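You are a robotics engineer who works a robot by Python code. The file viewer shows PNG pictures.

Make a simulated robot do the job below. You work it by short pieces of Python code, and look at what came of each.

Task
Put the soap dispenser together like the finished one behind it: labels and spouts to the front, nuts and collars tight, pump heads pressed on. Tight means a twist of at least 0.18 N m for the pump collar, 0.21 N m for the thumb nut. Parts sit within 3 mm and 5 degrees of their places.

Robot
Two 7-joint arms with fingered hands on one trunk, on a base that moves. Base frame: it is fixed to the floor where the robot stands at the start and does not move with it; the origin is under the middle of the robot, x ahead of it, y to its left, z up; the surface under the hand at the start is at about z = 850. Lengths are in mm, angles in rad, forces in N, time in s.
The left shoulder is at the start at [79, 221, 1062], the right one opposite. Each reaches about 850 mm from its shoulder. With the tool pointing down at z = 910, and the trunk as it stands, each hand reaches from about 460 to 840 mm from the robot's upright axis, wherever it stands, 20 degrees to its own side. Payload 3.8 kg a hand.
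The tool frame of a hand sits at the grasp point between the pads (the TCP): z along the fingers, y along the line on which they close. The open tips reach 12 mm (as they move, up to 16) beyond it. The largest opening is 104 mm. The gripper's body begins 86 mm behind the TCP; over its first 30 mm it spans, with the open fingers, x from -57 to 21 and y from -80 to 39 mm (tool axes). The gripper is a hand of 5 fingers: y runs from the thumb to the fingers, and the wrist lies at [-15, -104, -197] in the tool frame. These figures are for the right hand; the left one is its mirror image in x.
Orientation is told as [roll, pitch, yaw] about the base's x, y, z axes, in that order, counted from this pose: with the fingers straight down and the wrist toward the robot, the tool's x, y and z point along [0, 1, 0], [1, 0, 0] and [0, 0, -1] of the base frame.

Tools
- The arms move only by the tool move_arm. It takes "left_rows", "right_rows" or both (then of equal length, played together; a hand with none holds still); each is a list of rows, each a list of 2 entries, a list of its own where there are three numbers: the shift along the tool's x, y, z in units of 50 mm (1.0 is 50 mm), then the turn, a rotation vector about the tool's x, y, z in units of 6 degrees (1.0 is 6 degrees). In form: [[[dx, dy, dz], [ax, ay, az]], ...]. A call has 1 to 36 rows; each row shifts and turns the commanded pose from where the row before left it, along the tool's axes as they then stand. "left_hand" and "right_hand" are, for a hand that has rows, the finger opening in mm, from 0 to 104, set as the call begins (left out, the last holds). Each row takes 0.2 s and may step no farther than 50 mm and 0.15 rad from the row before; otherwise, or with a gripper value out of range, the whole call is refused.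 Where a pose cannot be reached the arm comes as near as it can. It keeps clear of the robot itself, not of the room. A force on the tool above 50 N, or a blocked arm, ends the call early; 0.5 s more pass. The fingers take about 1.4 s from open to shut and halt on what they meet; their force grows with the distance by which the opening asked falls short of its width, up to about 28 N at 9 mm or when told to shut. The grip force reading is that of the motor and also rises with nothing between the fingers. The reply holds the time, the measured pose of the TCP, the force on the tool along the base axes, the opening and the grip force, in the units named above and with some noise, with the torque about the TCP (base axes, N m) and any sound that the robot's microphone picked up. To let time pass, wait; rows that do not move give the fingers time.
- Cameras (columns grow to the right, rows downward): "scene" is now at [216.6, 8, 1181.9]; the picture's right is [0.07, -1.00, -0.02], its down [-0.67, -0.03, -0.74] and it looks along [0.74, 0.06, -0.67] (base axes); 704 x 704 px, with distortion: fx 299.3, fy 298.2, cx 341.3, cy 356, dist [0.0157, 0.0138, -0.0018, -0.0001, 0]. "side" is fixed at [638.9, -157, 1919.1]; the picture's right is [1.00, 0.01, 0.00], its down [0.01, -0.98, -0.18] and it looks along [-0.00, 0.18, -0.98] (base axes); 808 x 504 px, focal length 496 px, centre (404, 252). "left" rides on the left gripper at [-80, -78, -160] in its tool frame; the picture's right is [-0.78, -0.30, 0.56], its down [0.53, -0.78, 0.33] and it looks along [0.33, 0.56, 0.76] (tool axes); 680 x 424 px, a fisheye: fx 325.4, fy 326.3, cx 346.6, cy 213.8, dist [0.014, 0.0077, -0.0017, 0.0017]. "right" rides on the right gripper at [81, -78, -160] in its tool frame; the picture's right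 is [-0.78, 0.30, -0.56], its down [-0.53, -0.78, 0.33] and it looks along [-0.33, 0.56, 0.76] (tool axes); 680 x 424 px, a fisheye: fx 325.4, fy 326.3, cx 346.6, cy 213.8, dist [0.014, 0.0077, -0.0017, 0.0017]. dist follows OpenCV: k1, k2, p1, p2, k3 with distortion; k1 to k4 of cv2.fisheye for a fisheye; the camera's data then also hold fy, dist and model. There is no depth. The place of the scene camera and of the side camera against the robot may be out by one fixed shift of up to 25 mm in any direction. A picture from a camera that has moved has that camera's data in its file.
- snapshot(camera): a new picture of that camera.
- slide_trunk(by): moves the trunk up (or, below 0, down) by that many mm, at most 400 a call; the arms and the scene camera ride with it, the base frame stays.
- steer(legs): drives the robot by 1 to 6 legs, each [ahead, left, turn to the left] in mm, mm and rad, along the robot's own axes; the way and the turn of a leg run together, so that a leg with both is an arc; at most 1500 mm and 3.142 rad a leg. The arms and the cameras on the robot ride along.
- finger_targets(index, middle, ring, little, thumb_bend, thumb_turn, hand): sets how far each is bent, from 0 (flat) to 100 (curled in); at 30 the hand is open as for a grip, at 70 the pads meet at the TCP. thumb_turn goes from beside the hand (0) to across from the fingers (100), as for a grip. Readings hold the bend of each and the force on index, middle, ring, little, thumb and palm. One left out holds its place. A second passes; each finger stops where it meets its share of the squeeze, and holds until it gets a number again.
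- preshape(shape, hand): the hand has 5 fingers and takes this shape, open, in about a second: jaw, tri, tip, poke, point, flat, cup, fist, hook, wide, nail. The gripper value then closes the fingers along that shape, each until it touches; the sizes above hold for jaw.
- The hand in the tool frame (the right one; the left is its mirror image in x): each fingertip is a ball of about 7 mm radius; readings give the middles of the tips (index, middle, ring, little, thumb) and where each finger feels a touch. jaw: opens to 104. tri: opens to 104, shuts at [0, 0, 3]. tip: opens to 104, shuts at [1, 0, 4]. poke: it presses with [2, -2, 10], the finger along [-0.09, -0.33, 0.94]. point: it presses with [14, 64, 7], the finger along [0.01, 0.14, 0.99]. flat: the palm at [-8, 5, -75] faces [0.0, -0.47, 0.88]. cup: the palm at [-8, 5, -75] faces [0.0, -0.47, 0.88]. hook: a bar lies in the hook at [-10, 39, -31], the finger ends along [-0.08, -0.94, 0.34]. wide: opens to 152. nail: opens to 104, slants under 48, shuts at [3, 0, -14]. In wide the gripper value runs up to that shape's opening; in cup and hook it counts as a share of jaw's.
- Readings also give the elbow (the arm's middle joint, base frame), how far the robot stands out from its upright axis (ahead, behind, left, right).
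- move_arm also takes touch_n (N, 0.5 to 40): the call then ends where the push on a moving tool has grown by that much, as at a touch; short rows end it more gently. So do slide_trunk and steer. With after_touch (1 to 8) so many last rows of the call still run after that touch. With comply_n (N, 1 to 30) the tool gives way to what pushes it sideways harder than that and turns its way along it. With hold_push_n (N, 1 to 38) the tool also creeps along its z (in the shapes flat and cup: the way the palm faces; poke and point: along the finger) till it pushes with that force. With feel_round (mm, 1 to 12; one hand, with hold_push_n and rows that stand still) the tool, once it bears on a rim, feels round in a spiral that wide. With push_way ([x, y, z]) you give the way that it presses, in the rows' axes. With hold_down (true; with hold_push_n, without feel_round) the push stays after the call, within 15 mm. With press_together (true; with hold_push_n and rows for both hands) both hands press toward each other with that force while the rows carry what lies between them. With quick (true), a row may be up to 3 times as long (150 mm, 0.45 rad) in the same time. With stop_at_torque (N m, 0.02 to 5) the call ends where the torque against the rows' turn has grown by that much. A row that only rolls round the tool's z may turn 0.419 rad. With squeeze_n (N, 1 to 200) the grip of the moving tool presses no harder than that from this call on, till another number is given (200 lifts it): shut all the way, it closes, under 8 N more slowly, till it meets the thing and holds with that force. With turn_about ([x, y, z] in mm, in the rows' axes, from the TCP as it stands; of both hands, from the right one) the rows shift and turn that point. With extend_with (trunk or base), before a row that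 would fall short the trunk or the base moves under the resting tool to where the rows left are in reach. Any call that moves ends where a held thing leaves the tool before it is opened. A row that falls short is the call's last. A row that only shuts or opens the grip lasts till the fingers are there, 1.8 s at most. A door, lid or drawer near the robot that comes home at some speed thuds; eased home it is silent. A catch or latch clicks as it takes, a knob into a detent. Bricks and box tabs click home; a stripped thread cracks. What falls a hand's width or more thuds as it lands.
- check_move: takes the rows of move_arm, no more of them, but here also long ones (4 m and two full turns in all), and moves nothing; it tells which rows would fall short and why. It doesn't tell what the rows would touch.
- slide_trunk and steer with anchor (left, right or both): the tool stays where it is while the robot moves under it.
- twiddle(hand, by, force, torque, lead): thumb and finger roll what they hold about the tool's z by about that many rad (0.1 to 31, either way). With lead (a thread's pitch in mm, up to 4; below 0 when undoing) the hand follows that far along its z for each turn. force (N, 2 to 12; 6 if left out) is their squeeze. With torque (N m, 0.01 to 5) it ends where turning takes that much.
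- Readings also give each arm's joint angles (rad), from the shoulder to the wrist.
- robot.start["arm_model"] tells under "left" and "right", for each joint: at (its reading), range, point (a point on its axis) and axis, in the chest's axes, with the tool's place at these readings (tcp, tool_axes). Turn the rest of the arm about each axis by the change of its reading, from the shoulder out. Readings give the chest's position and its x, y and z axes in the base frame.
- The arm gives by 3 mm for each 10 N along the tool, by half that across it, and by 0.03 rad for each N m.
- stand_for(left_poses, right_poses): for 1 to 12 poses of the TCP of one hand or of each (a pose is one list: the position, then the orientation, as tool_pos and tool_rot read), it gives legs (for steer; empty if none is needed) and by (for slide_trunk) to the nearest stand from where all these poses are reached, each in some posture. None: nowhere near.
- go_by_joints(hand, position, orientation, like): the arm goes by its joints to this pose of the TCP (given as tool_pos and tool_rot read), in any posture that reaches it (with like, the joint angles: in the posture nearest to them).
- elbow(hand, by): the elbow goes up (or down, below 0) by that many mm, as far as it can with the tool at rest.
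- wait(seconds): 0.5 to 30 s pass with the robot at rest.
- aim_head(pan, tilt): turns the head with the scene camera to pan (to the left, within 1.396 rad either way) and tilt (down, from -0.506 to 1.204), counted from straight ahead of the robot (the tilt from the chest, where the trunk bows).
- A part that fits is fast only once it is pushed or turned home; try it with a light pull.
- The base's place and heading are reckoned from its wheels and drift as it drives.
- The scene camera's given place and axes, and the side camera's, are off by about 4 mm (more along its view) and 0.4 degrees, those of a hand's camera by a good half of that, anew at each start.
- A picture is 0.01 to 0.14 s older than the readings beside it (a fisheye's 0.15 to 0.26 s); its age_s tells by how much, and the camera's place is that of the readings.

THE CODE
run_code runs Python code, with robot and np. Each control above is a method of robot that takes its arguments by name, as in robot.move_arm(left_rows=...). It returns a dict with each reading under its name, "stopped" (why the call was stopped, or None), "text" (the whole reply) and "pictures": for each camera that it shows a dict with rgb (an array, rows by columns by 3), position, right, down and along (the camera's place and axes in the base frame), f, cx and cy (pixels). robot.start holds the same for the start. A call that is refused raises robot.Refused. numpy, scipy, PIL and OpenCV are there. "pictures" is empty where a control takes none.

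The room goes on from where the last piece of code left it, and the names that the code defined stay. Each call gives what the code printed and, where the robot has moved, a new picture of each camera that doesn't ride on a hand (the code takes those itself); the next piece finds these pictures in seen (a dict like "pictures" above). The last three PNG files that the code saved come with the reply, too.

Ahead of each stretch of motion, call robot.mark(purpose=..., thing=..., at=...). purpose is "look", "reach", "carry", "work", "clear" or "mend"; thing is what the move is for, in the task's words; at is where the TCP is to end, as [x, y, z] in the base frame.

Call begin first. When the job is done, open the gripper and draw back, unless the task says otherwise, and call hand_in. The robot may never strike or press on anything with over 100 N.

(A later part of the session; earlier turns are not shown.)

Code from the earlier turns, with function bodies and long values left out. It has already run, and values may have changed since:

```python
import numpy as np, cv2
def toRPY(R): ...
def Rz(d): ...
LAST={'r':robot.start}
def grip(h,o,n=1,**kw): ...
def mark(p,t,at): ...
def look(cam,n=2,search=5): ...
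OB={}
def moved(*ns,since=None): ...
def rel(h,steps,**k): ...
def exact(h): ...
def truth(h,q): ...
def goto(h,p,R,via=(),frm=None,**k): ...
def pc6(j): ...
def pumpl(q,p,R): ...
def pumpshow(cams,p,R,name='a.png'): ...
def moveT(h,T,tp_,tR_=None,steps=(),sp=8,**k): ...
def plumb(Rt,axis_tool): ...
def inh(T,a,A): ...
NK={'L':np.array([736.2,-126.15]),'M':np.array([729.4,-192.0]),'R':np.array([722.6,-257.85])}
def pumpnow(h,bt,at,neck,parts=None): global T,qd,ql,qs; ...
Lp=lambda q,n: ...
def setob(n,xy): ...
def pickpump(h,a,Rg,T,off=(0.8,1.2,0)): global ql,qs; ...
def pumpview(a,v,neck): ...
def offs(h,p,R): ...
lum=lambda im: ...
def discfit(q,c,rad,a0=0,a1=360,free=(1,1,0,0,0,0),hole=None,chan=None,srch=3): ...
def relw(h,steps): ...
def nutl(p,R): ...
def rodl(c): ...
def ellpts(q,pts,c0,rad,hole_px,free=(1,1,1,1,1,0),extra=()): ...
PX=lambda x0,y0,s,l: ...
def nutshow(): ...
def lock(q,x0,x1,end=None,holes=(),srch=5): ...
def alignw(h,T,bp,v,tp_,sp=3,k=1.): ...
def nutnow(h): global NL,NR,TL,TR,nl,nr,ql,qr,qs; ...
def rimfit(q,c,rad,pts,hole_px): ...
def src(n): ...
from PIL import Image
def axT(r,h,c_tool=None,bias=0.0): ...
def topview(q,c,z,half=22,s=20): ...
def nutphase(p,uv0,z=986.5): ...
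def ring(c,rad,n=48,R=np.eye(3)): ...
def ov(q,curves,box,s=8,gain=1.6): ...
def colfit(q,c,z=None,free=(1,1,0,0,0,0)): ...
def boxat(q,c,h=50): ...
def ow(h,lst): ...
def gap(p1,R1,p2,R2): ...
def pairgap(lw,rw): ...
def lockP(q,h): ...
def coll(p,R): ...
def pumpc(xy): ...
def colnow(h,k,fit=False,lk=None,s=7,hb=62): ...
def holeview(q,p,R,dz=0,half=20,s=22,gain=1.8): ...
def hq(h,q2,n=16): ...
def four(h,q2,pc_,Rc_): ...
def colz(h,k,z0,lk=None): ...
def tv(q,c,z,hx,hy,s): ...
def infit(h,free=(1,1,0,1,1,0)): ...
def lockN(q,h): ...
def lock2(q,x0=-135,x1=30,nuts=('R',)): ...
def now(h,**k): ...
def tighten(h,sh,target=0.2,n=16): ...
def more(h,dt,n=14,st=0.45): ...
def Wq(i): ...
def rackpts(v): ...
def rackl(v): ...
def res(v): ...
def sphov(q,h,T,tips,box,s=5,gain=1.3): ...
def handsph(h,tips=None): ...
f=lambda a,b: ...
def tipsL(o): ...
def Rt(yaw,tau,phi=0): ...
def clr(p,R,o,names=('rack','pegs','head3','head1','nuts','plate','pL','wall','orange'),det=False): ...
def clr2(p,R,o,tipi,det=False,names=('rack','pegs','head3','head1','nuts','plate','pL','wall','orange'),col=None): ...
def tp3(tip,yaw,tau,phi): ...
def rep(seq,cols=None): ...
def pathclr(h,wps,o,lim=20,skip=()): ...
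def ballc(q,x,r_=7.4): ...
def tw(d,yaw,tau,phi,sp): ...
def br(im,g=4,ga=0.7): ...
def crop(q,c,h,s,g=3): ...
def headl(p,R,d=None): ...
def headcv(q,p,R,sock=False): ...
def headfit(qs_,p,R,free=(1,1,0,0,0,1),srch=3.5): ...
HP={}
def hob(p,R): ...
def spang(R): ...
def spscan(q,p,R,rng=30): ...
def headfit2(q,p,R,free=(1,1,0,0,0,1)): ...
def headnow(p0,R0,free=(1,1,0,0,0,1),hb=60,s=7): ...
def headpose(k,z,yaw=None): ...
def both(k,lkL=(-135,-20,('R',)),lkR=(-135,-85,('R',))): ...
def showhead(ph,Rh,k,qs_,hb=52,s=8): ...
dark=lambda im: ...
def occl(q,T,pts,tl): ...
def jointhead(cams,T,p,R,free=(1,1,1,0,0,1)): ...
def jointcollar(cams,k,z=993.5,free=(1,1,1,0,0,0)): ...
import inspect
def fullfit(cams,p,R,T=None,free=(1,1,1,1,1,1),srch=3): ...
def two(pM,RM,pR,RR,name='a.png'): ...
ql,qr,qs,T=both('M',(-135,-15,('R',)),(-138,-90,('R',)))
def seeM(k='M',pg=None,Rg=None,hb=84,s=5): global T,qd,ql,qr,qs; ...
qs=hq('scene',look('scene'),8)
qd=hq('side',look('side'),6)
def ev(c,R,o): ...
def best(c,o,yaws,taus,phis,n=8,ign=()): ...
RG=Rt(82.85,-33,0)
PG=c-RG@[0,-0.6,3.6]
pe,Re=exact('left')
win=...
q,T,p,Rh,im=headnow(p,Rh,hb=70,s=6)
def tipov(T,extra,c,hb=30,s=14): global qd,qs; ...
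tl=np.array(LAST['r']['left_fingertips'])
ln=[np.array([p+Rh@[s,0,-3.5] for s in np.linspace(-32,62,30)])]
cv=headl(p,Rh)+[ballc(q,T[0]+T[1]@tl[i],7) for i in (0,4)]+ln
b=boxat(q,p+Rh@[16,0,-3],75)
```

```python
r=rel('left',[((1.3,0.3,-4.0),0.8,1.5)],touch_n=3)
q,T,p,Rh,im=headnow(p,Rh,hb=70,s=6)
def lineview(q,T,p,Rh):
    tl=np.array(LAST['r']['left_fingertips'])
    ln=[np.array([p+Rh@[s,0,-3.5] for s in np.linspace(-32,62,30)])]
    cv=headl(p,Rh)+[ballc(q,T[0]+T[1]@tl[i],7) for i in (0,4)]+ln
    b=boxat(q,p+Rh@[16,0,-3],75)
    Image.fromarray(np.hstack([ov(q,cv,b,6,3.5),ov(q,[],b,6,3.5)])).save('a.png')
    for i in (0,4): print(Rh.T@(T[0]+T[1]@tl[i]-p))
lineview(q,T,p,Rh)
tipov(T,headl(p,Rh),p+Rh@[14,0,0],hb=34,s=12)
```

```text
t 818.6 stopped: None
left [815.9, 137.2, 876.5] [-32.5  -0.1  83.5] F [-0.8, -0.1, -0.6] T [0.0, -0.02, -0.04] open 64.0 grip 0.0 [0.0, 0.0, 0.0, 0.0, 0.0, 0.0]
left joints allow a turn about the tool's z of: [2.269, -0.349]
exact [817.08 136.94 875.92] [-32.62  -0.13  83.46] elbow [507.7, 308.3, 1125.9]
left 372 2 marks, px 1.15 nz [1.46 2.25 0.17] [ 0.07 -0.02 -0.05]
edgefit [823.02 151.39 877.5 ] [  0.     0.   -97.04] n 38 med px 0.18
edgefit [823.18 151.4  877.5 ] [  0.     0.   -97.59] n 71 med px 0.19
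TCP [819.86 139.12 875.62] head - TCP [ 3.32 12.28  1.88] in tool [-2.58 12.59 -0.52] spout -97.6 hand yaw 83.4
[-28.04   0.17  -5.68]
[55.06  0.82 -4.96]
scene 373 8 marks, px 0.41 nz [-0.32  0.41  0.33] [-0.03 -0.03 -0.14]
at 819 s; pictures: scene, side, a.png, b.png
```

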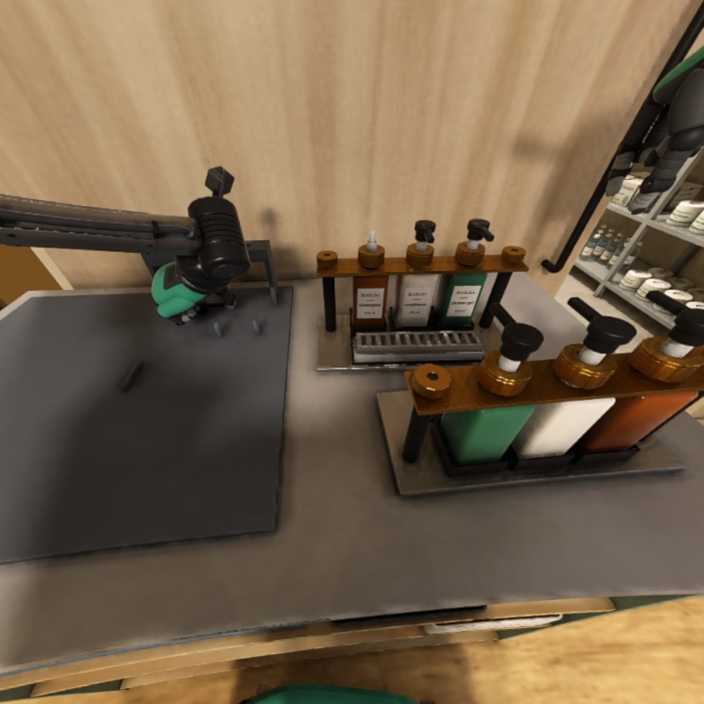

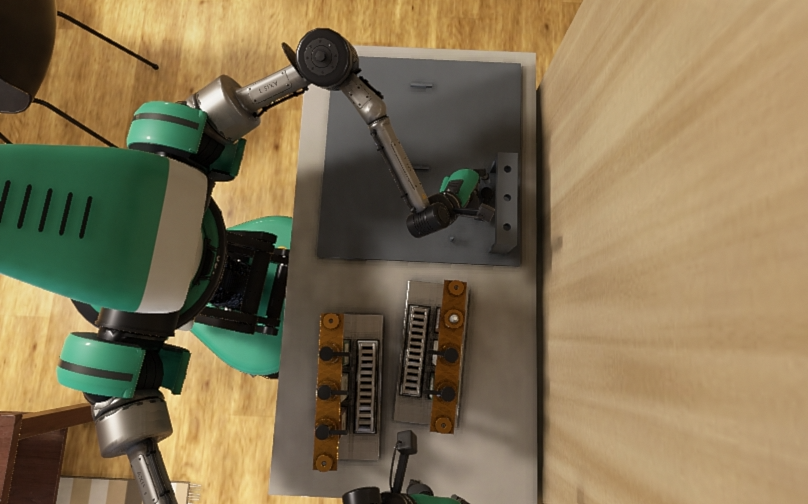

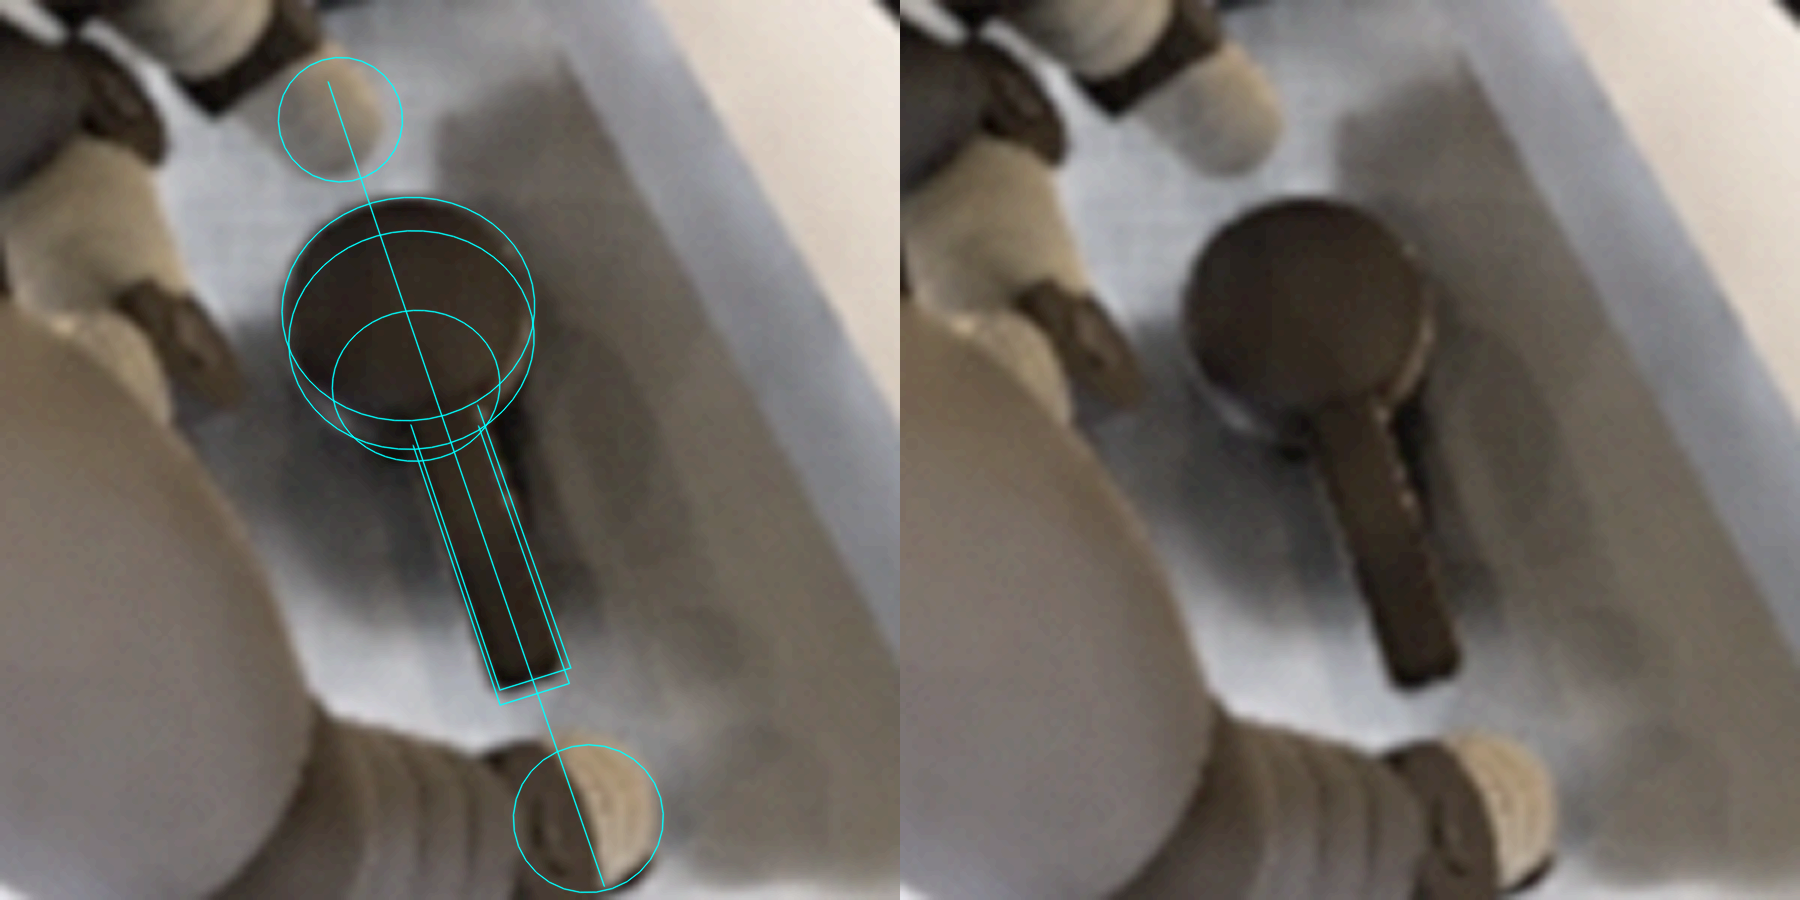

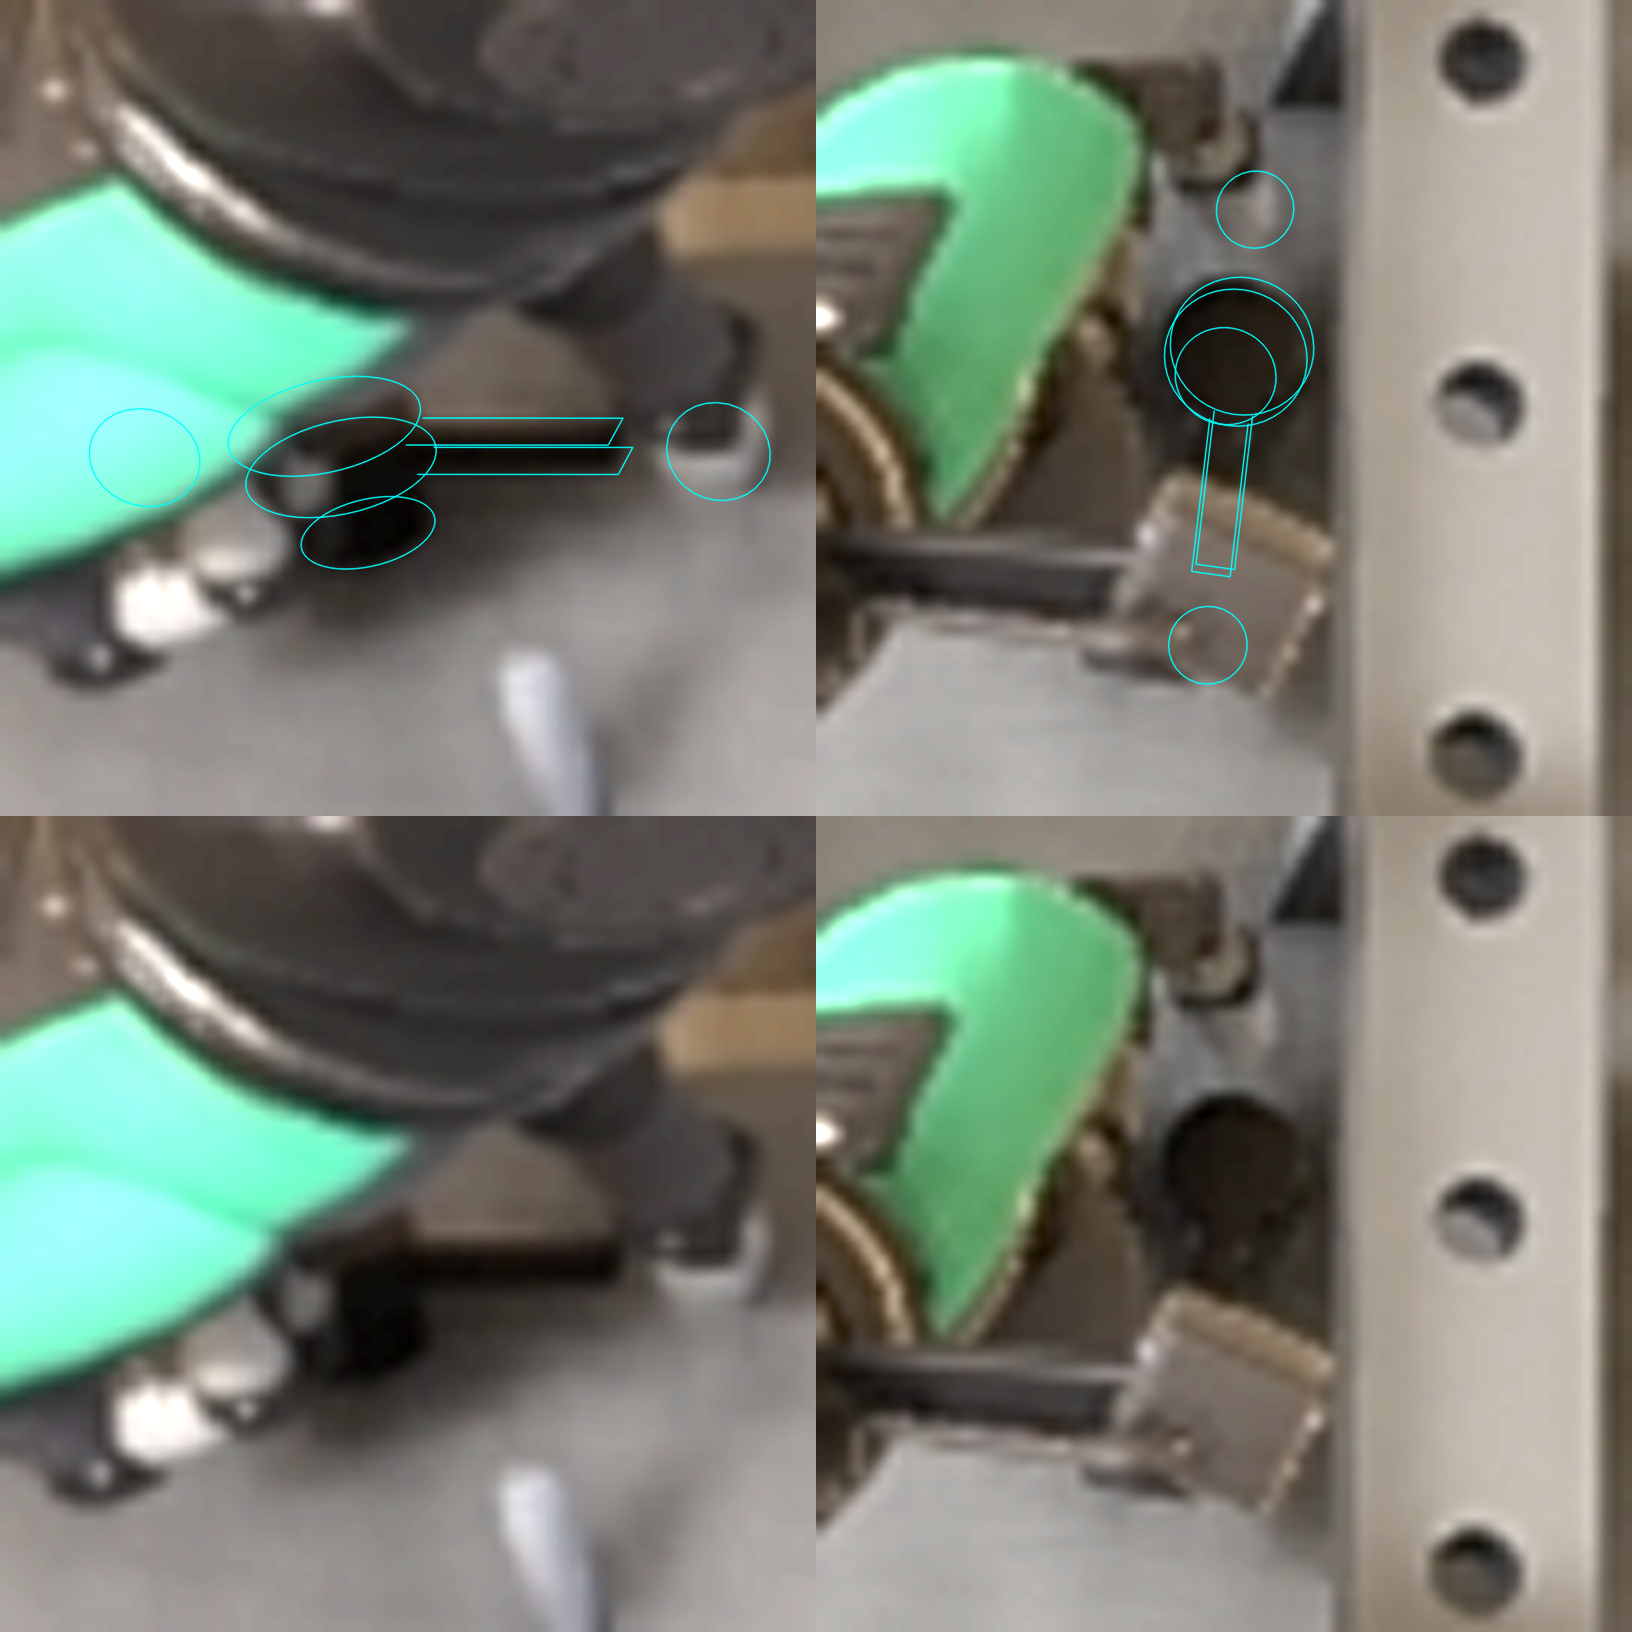

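```python
r=grip('left',0,n=2,squeeze_n=6)
q,T,p,Rh,im=headnow(p,Rh,hb=70,s=6);lineview(q,T,p,Rh);print(LAST['r']['left_fingertips'])
tipov(T,headl(p,Rh),p+Rh@[14,0,0],hb=34,s=12)
```

```text
t 819.9 stopped: None
left [815.9, 137.1, 876.4] [-32.5  -0.1  83.5] F [0.1, 0.1, 0.1] T [0.01, 0.0, 0.0] open 49.8 grip 5.8 [5.8, 0.1, 0.1, 0.0, 5.9, 0.0]
left joints allow a turn about the tool's z of: [2.269, -0.349]
left 375 3 marks, px 1.94 nz [0.77 2.35 1.18] [ 0.03 -0.02  0.04]
edgefit [821.98 151.77 877.5 ] [  0.     0.   -97.59] n 39 med px 0.2
edgefit [822.73 151.41 877.5 ] [  0.     0.   -97.75] n 76 med px 0.43
TCP [819.13 139.06 876.48] head - TCP [ 3.59 12.35  1.02] in tool [-2.35 12.68  0.35] spout -97.8 hand yaw 83.5
[-18.13  -0.2   -4.04]
[46.59 -0.54 -3.58]
[[-0.3, 30.8, 3.9], [8.5, -3.9, -51.0], [24.3, -7.2, -59.1], [36.2, -7.1, -65.2], [0.8, -33.9, 2.4]]
scene 376 9 marks, px 0.44 nz [-0.36  0.38  0.45] [ 0.02 -0.04 -0.15]
at 820 s; pictures: scene, side, a.png, b.png
```

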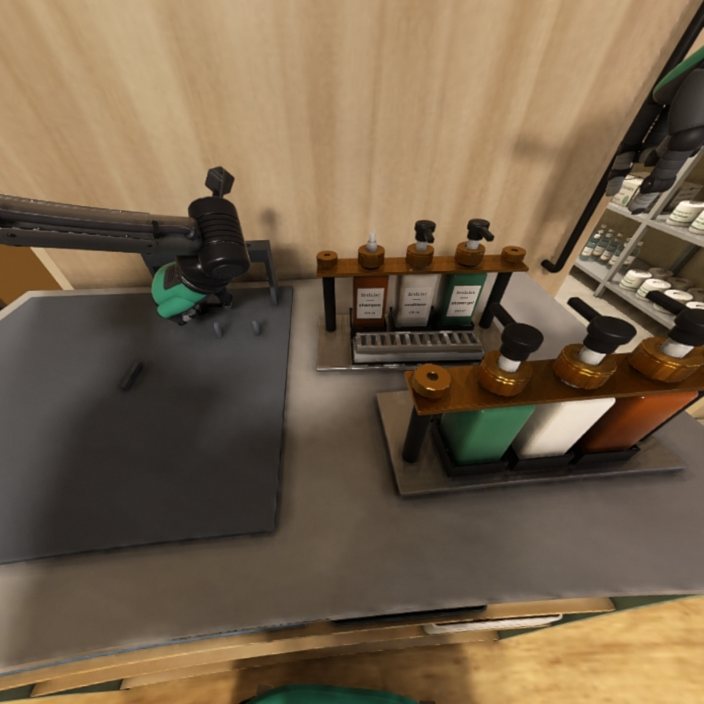

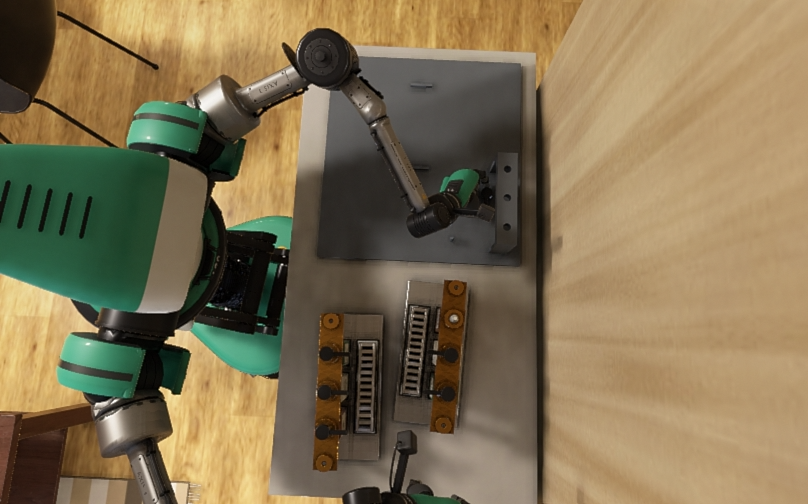

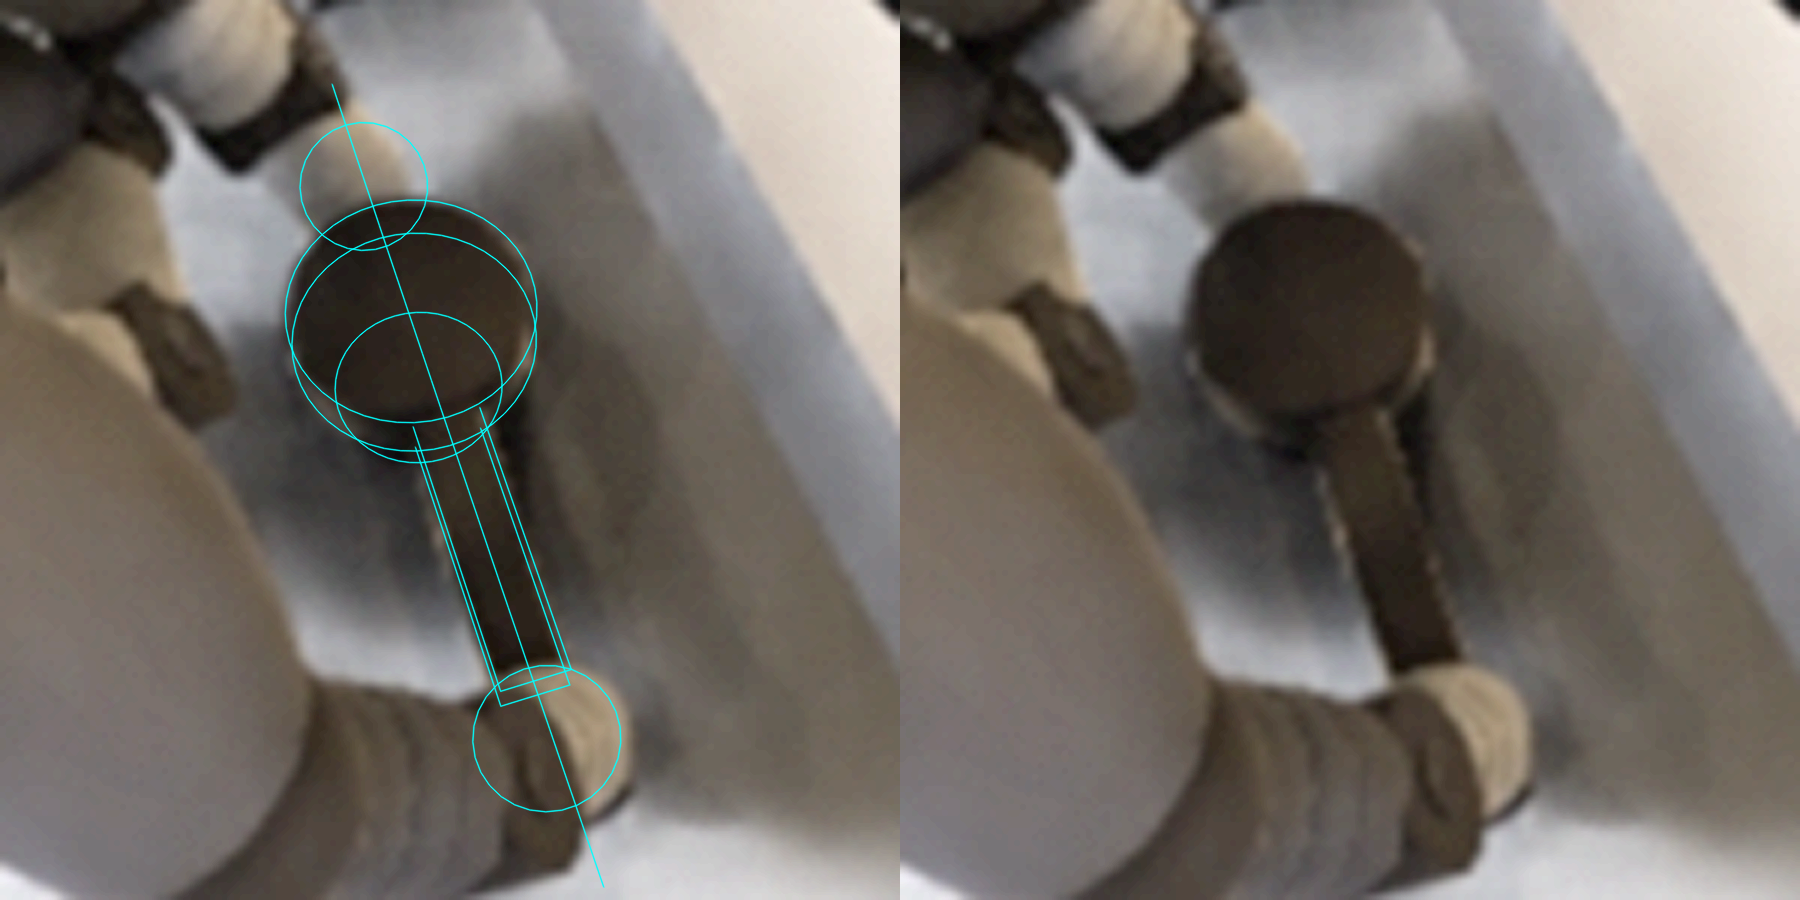

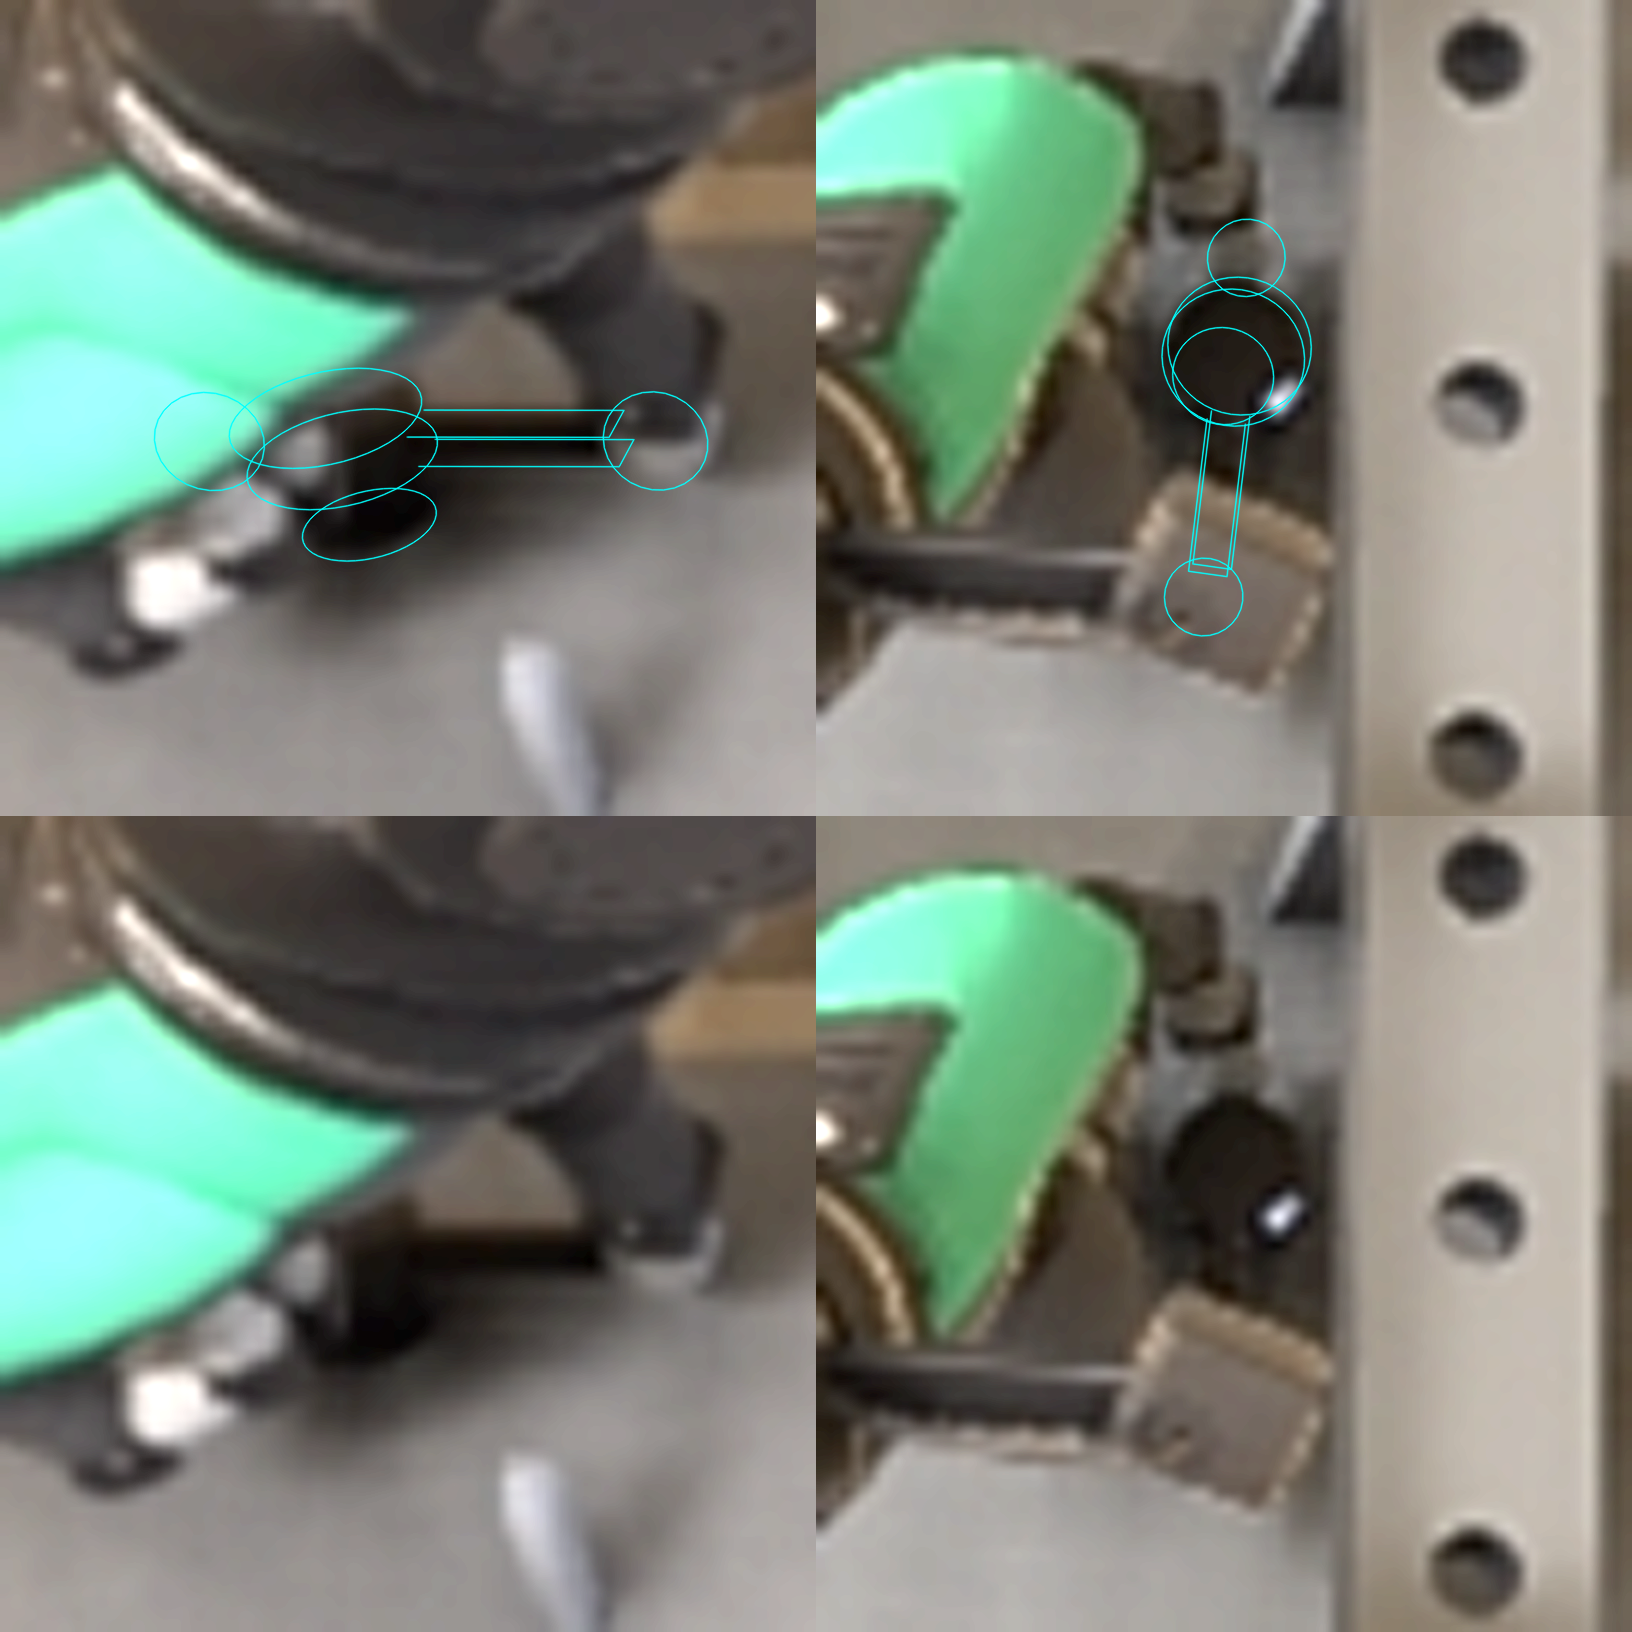

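```python
HIN=(T[1].T@(p-T[0]),T[1].T@Rh);moved('head3');OB.pop('head3')
P,R=headpose('L',1044);print(P,np.degrees(toRPY(R)))
mark('carry','pump head',(P-[0,0,21]).tolist())
r=rel('left',[((-3,0,6),0,4),((-26,0,34),0,10)])
q=look('left');T=truth('left',q);q=hq('left',q,6)
p,Rh=T[0]+T[1]@HIN[0],T[1]@HIN[1];lineview(q,T,p,Rh);print(LAST['r']['left_fingertips'])
tipov(exact('left'),headl(p,Rh),p+Rh@[14,0,0],hb=34,s=12)
```

```text
[ 723.74 -122.97 1042.98] [-32.71  -0.19  -4.61]
t 821.7 stopped: None
left [792.0, 139.0, 908.9] [-32.5  -0.1  83.4] F [1.2, 0.5, -0.6] T [0.02, 0.01, -0.02] open 49.8 grip 6.0 [5.6, 0.0, 0.0, 0.1, 5.6, 0.1]
left joints allow a turn about the tool's z of: [2.094, -0.349]
exact [792.41 138.24 908.97] [-32.61  -0.09  83.43] elbow [495.1, 323.2, 1134.1]
left 378 3 marks, px 0.38 nz [1.3  1.01 1.08] [ 0.04 -0.04  0.01]
[-18.13  -0.2   -4.04]
[46.59 -0.54 -3.58]
[[-0.3, 30.8, 3.9], [9.3, -2.2, -58.8], [24.7, -5.7, -65.0], [37.1, -5.9, -71.1], [0.8, -33.9, 2.4]]
scene 379 10 marks, px 0.46 nz [-0.4   0.16  0.47] [-0.01 -0.   -0.03]
at 822 s; pictures: scene, side, a.png, b.png
```

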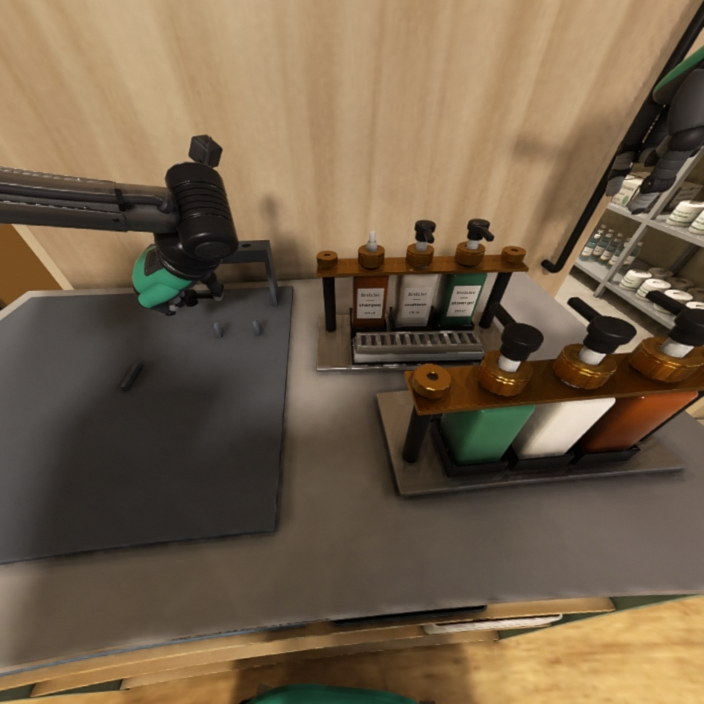

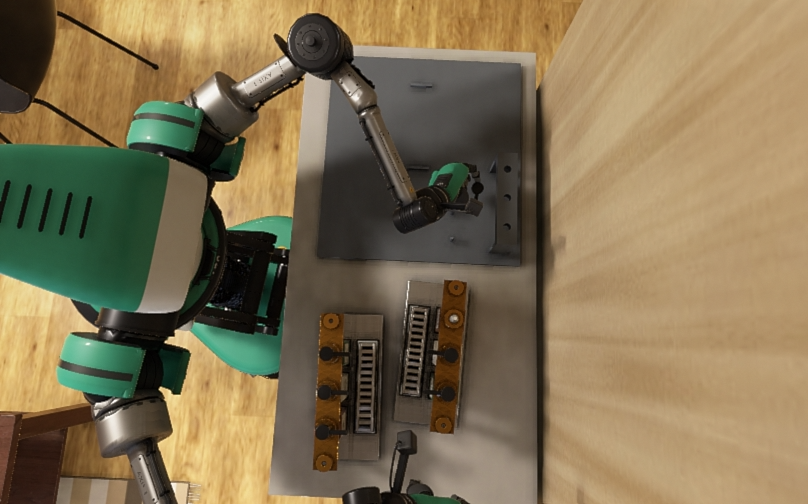

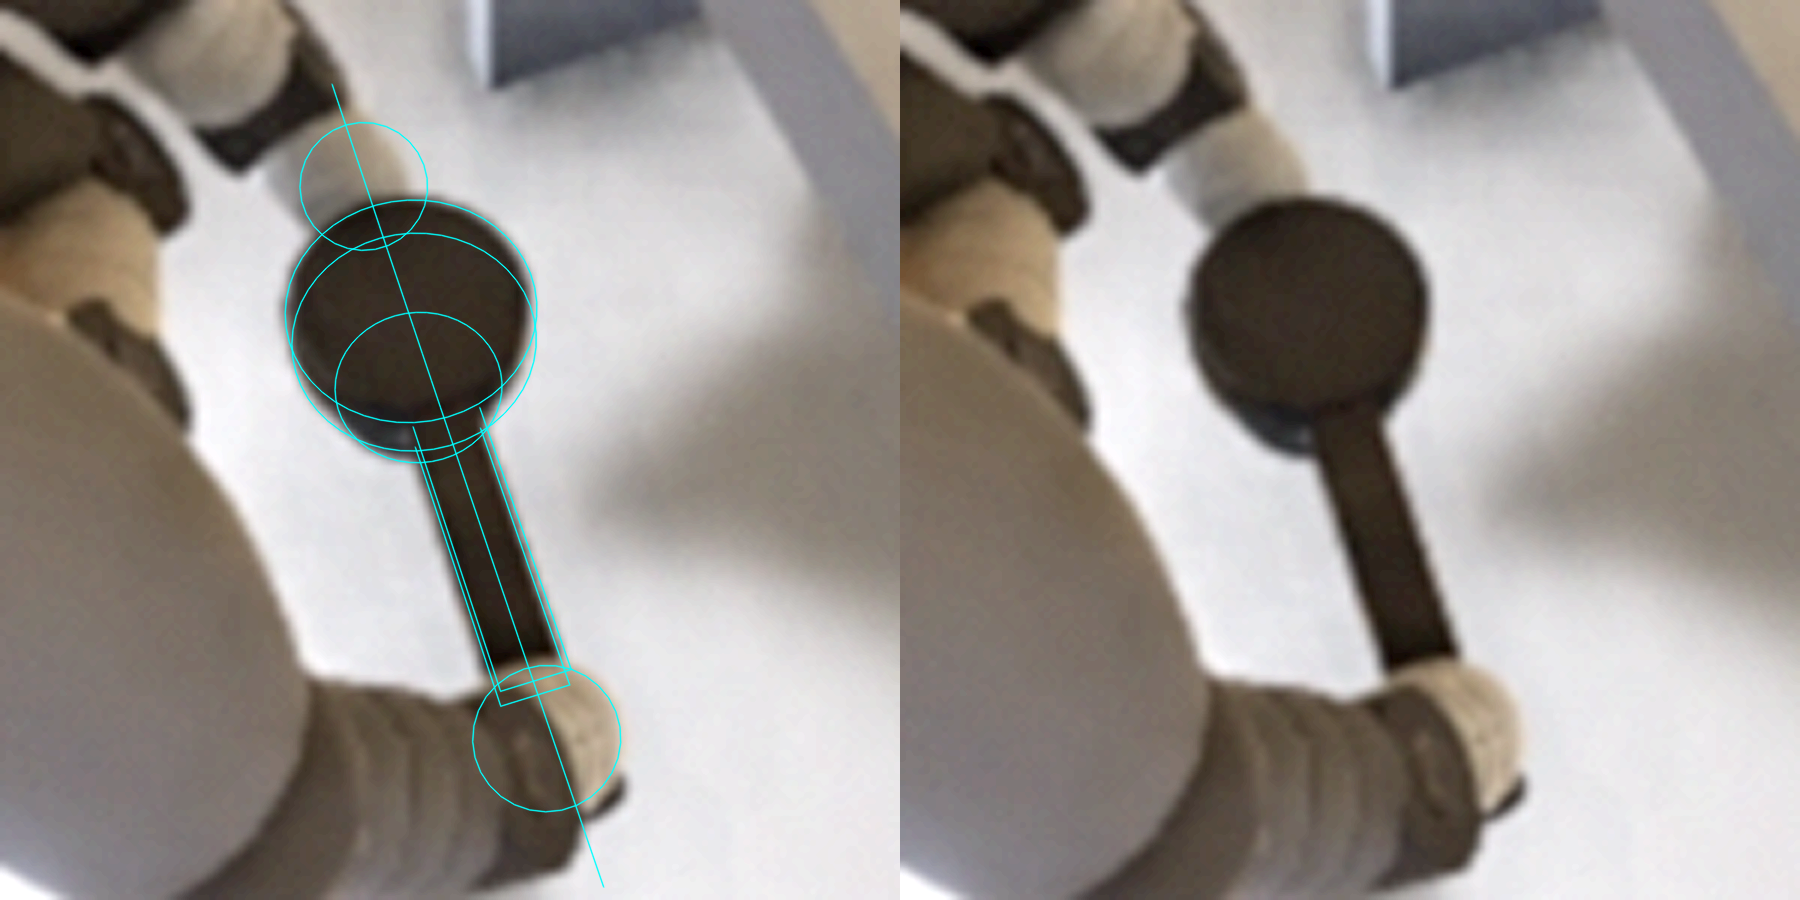

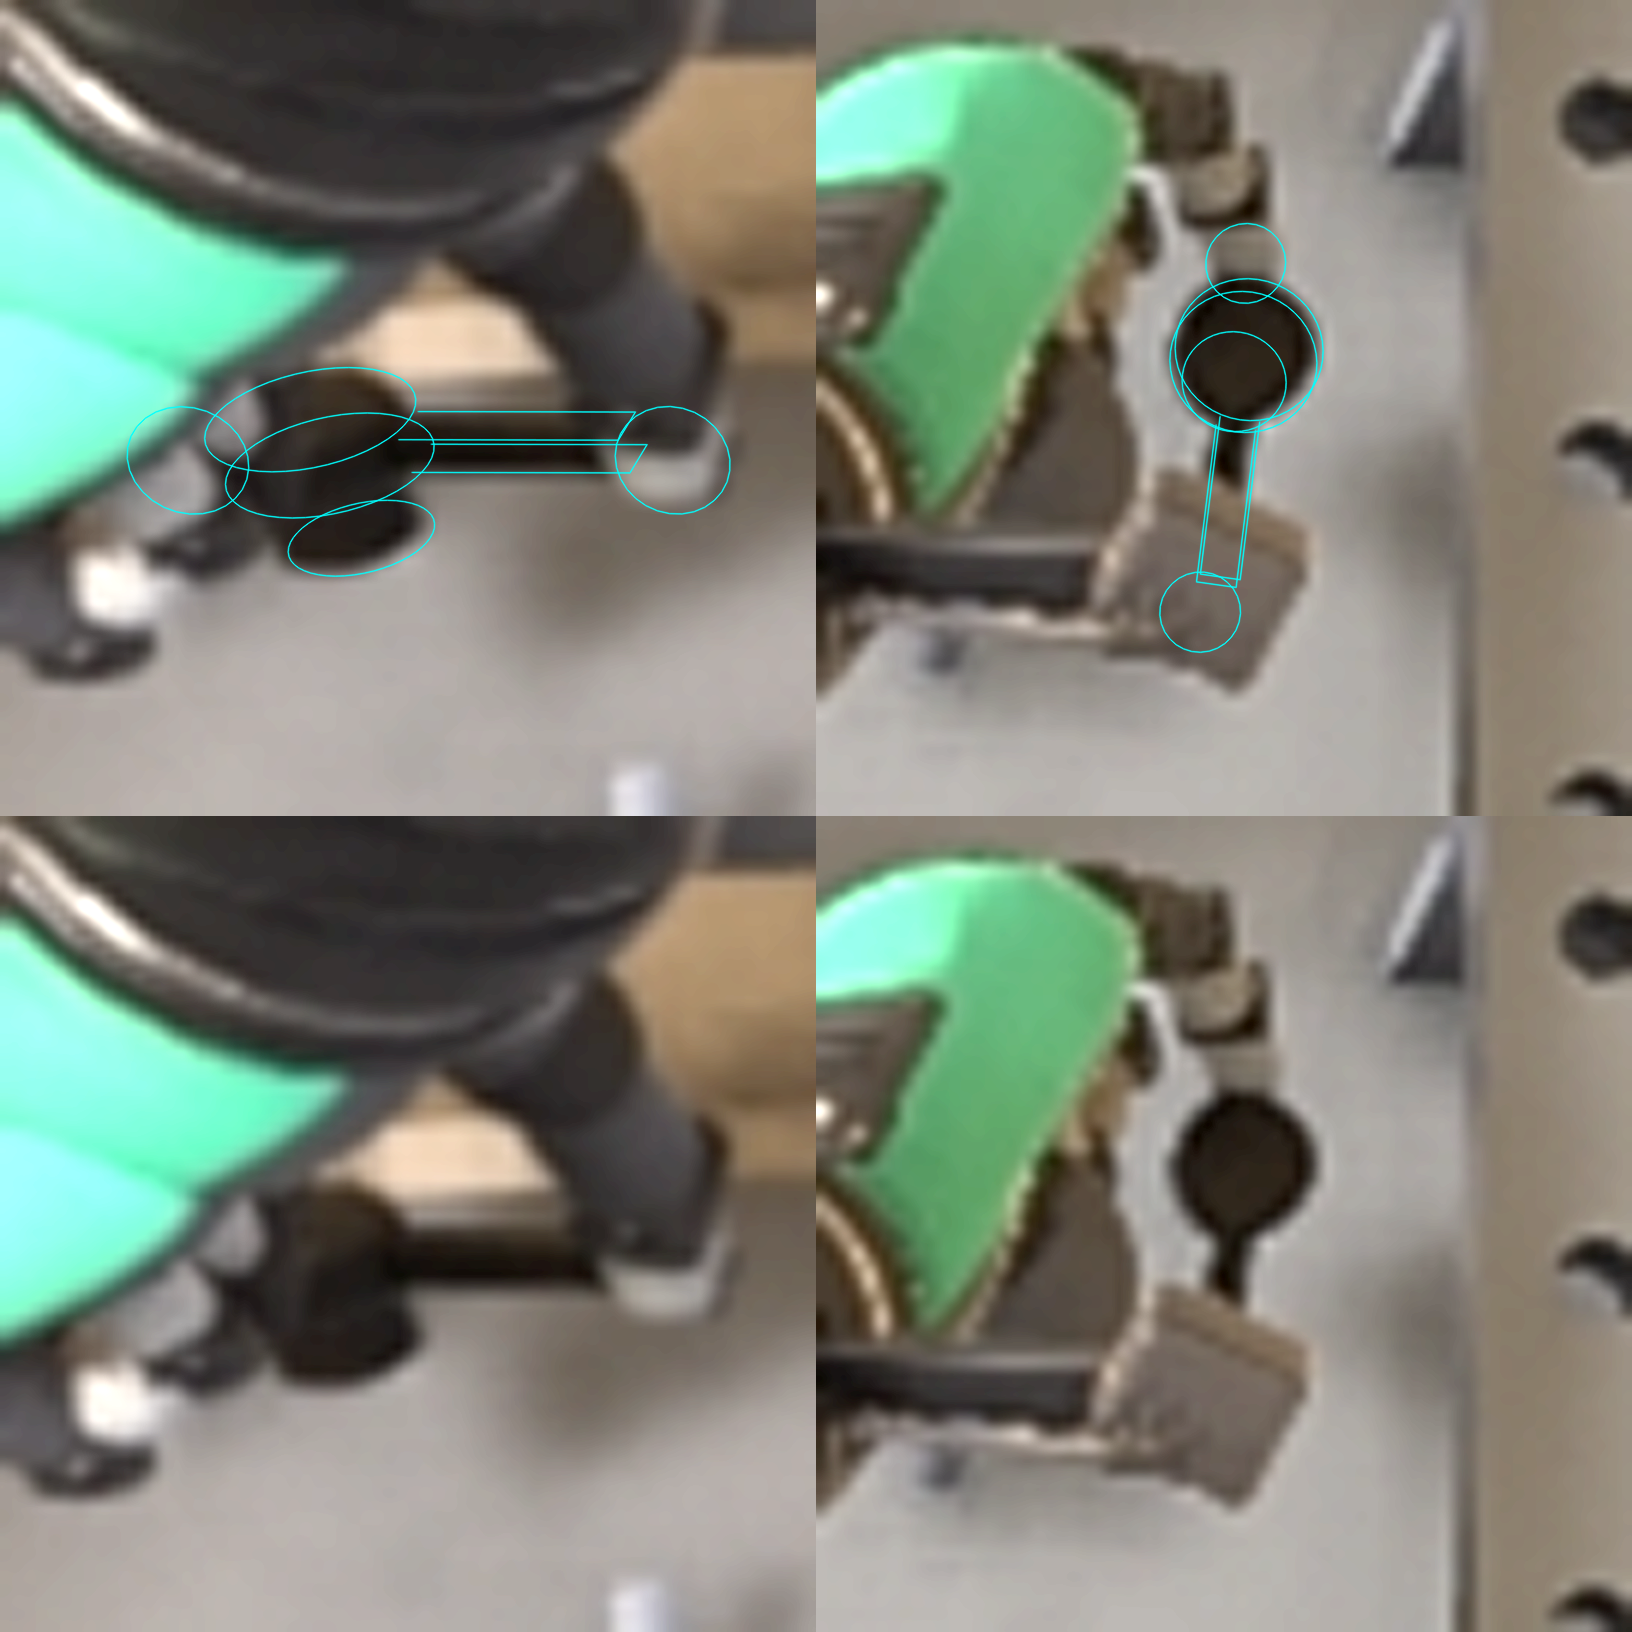

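```python
pe,Re=exact('left')
via=[(pe+[-28,-6,60],Re),((728,10,1062),Rz(35)@R),(P+[0,12,16],R)]
pathclr('left',ow('left',via+[(P,R)]),50,lim=24)
r=goto('left',P,R,via=via,sp=7,v=36,w=0.11)
def allv(k='L',lk=(-60,70,('L',))):
    global ql,qs,qd,T
    ql=look('left');T=truth('left',ql);ql=hq('left',ql,8);qs=hq('scene',look('scene'),8);qd=hq('side',look('side'),8)
allv()
ph,Rh=T[0]+T[1]@HIN[0],T[1]@HIN[1];print('by hand',ph-np.r_[NK['L'],0],spang(Rh),LAST['r']['left_fingertips'])
showhead(ph,Rh,'L',[ql,qs,qd],hb=60,s=7)
Image.fromarray(ql['rgb'].astype(np.uint8)).resize((1360,848)).save('b.png')
```

```text
14 [ 724. -125. 1044.] {'pL': (20.2, 26)}
t 826.4 stopped: None
left [722.1, -124.8, 1042.6] [-32.6  -0.3  -4.8] F [0.0, 0.4, -0.1] T [0.0, -0.01, -0.01] open 49.8 grip 6.0 [5.6, 0.0, 0.0, 0.0, 5.8, 0.0]
left joints allow a turn about the tool's z of: [2.443, -1.745]
exact [ 721.53 -124.88 1043.38] [-32.59  -0.34  -4.72] elbow [497.5, 299.6, 1166.7]
left 381 2 marks, px 0.06 nz [ 0.44 -0.24  0.13] [-0.02 -0.03  0.02]
scene 382 11 marks, px 0.34 nz [-0.36  0.52  0.51] [ 0.    0.05 -0.08]
by hand [  -2.27   -2.28 1045.38] 174.0988677725788 [[-0.3, 30.8, 3.9], [9.3, -2.2, -58.8], [24.7, -3.9, -66.2], [37.1, -5.9, -71.1], [0.8, -33.9, 2.4]]
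at 826 s; pictures: scene, side, a.png, b.png
```

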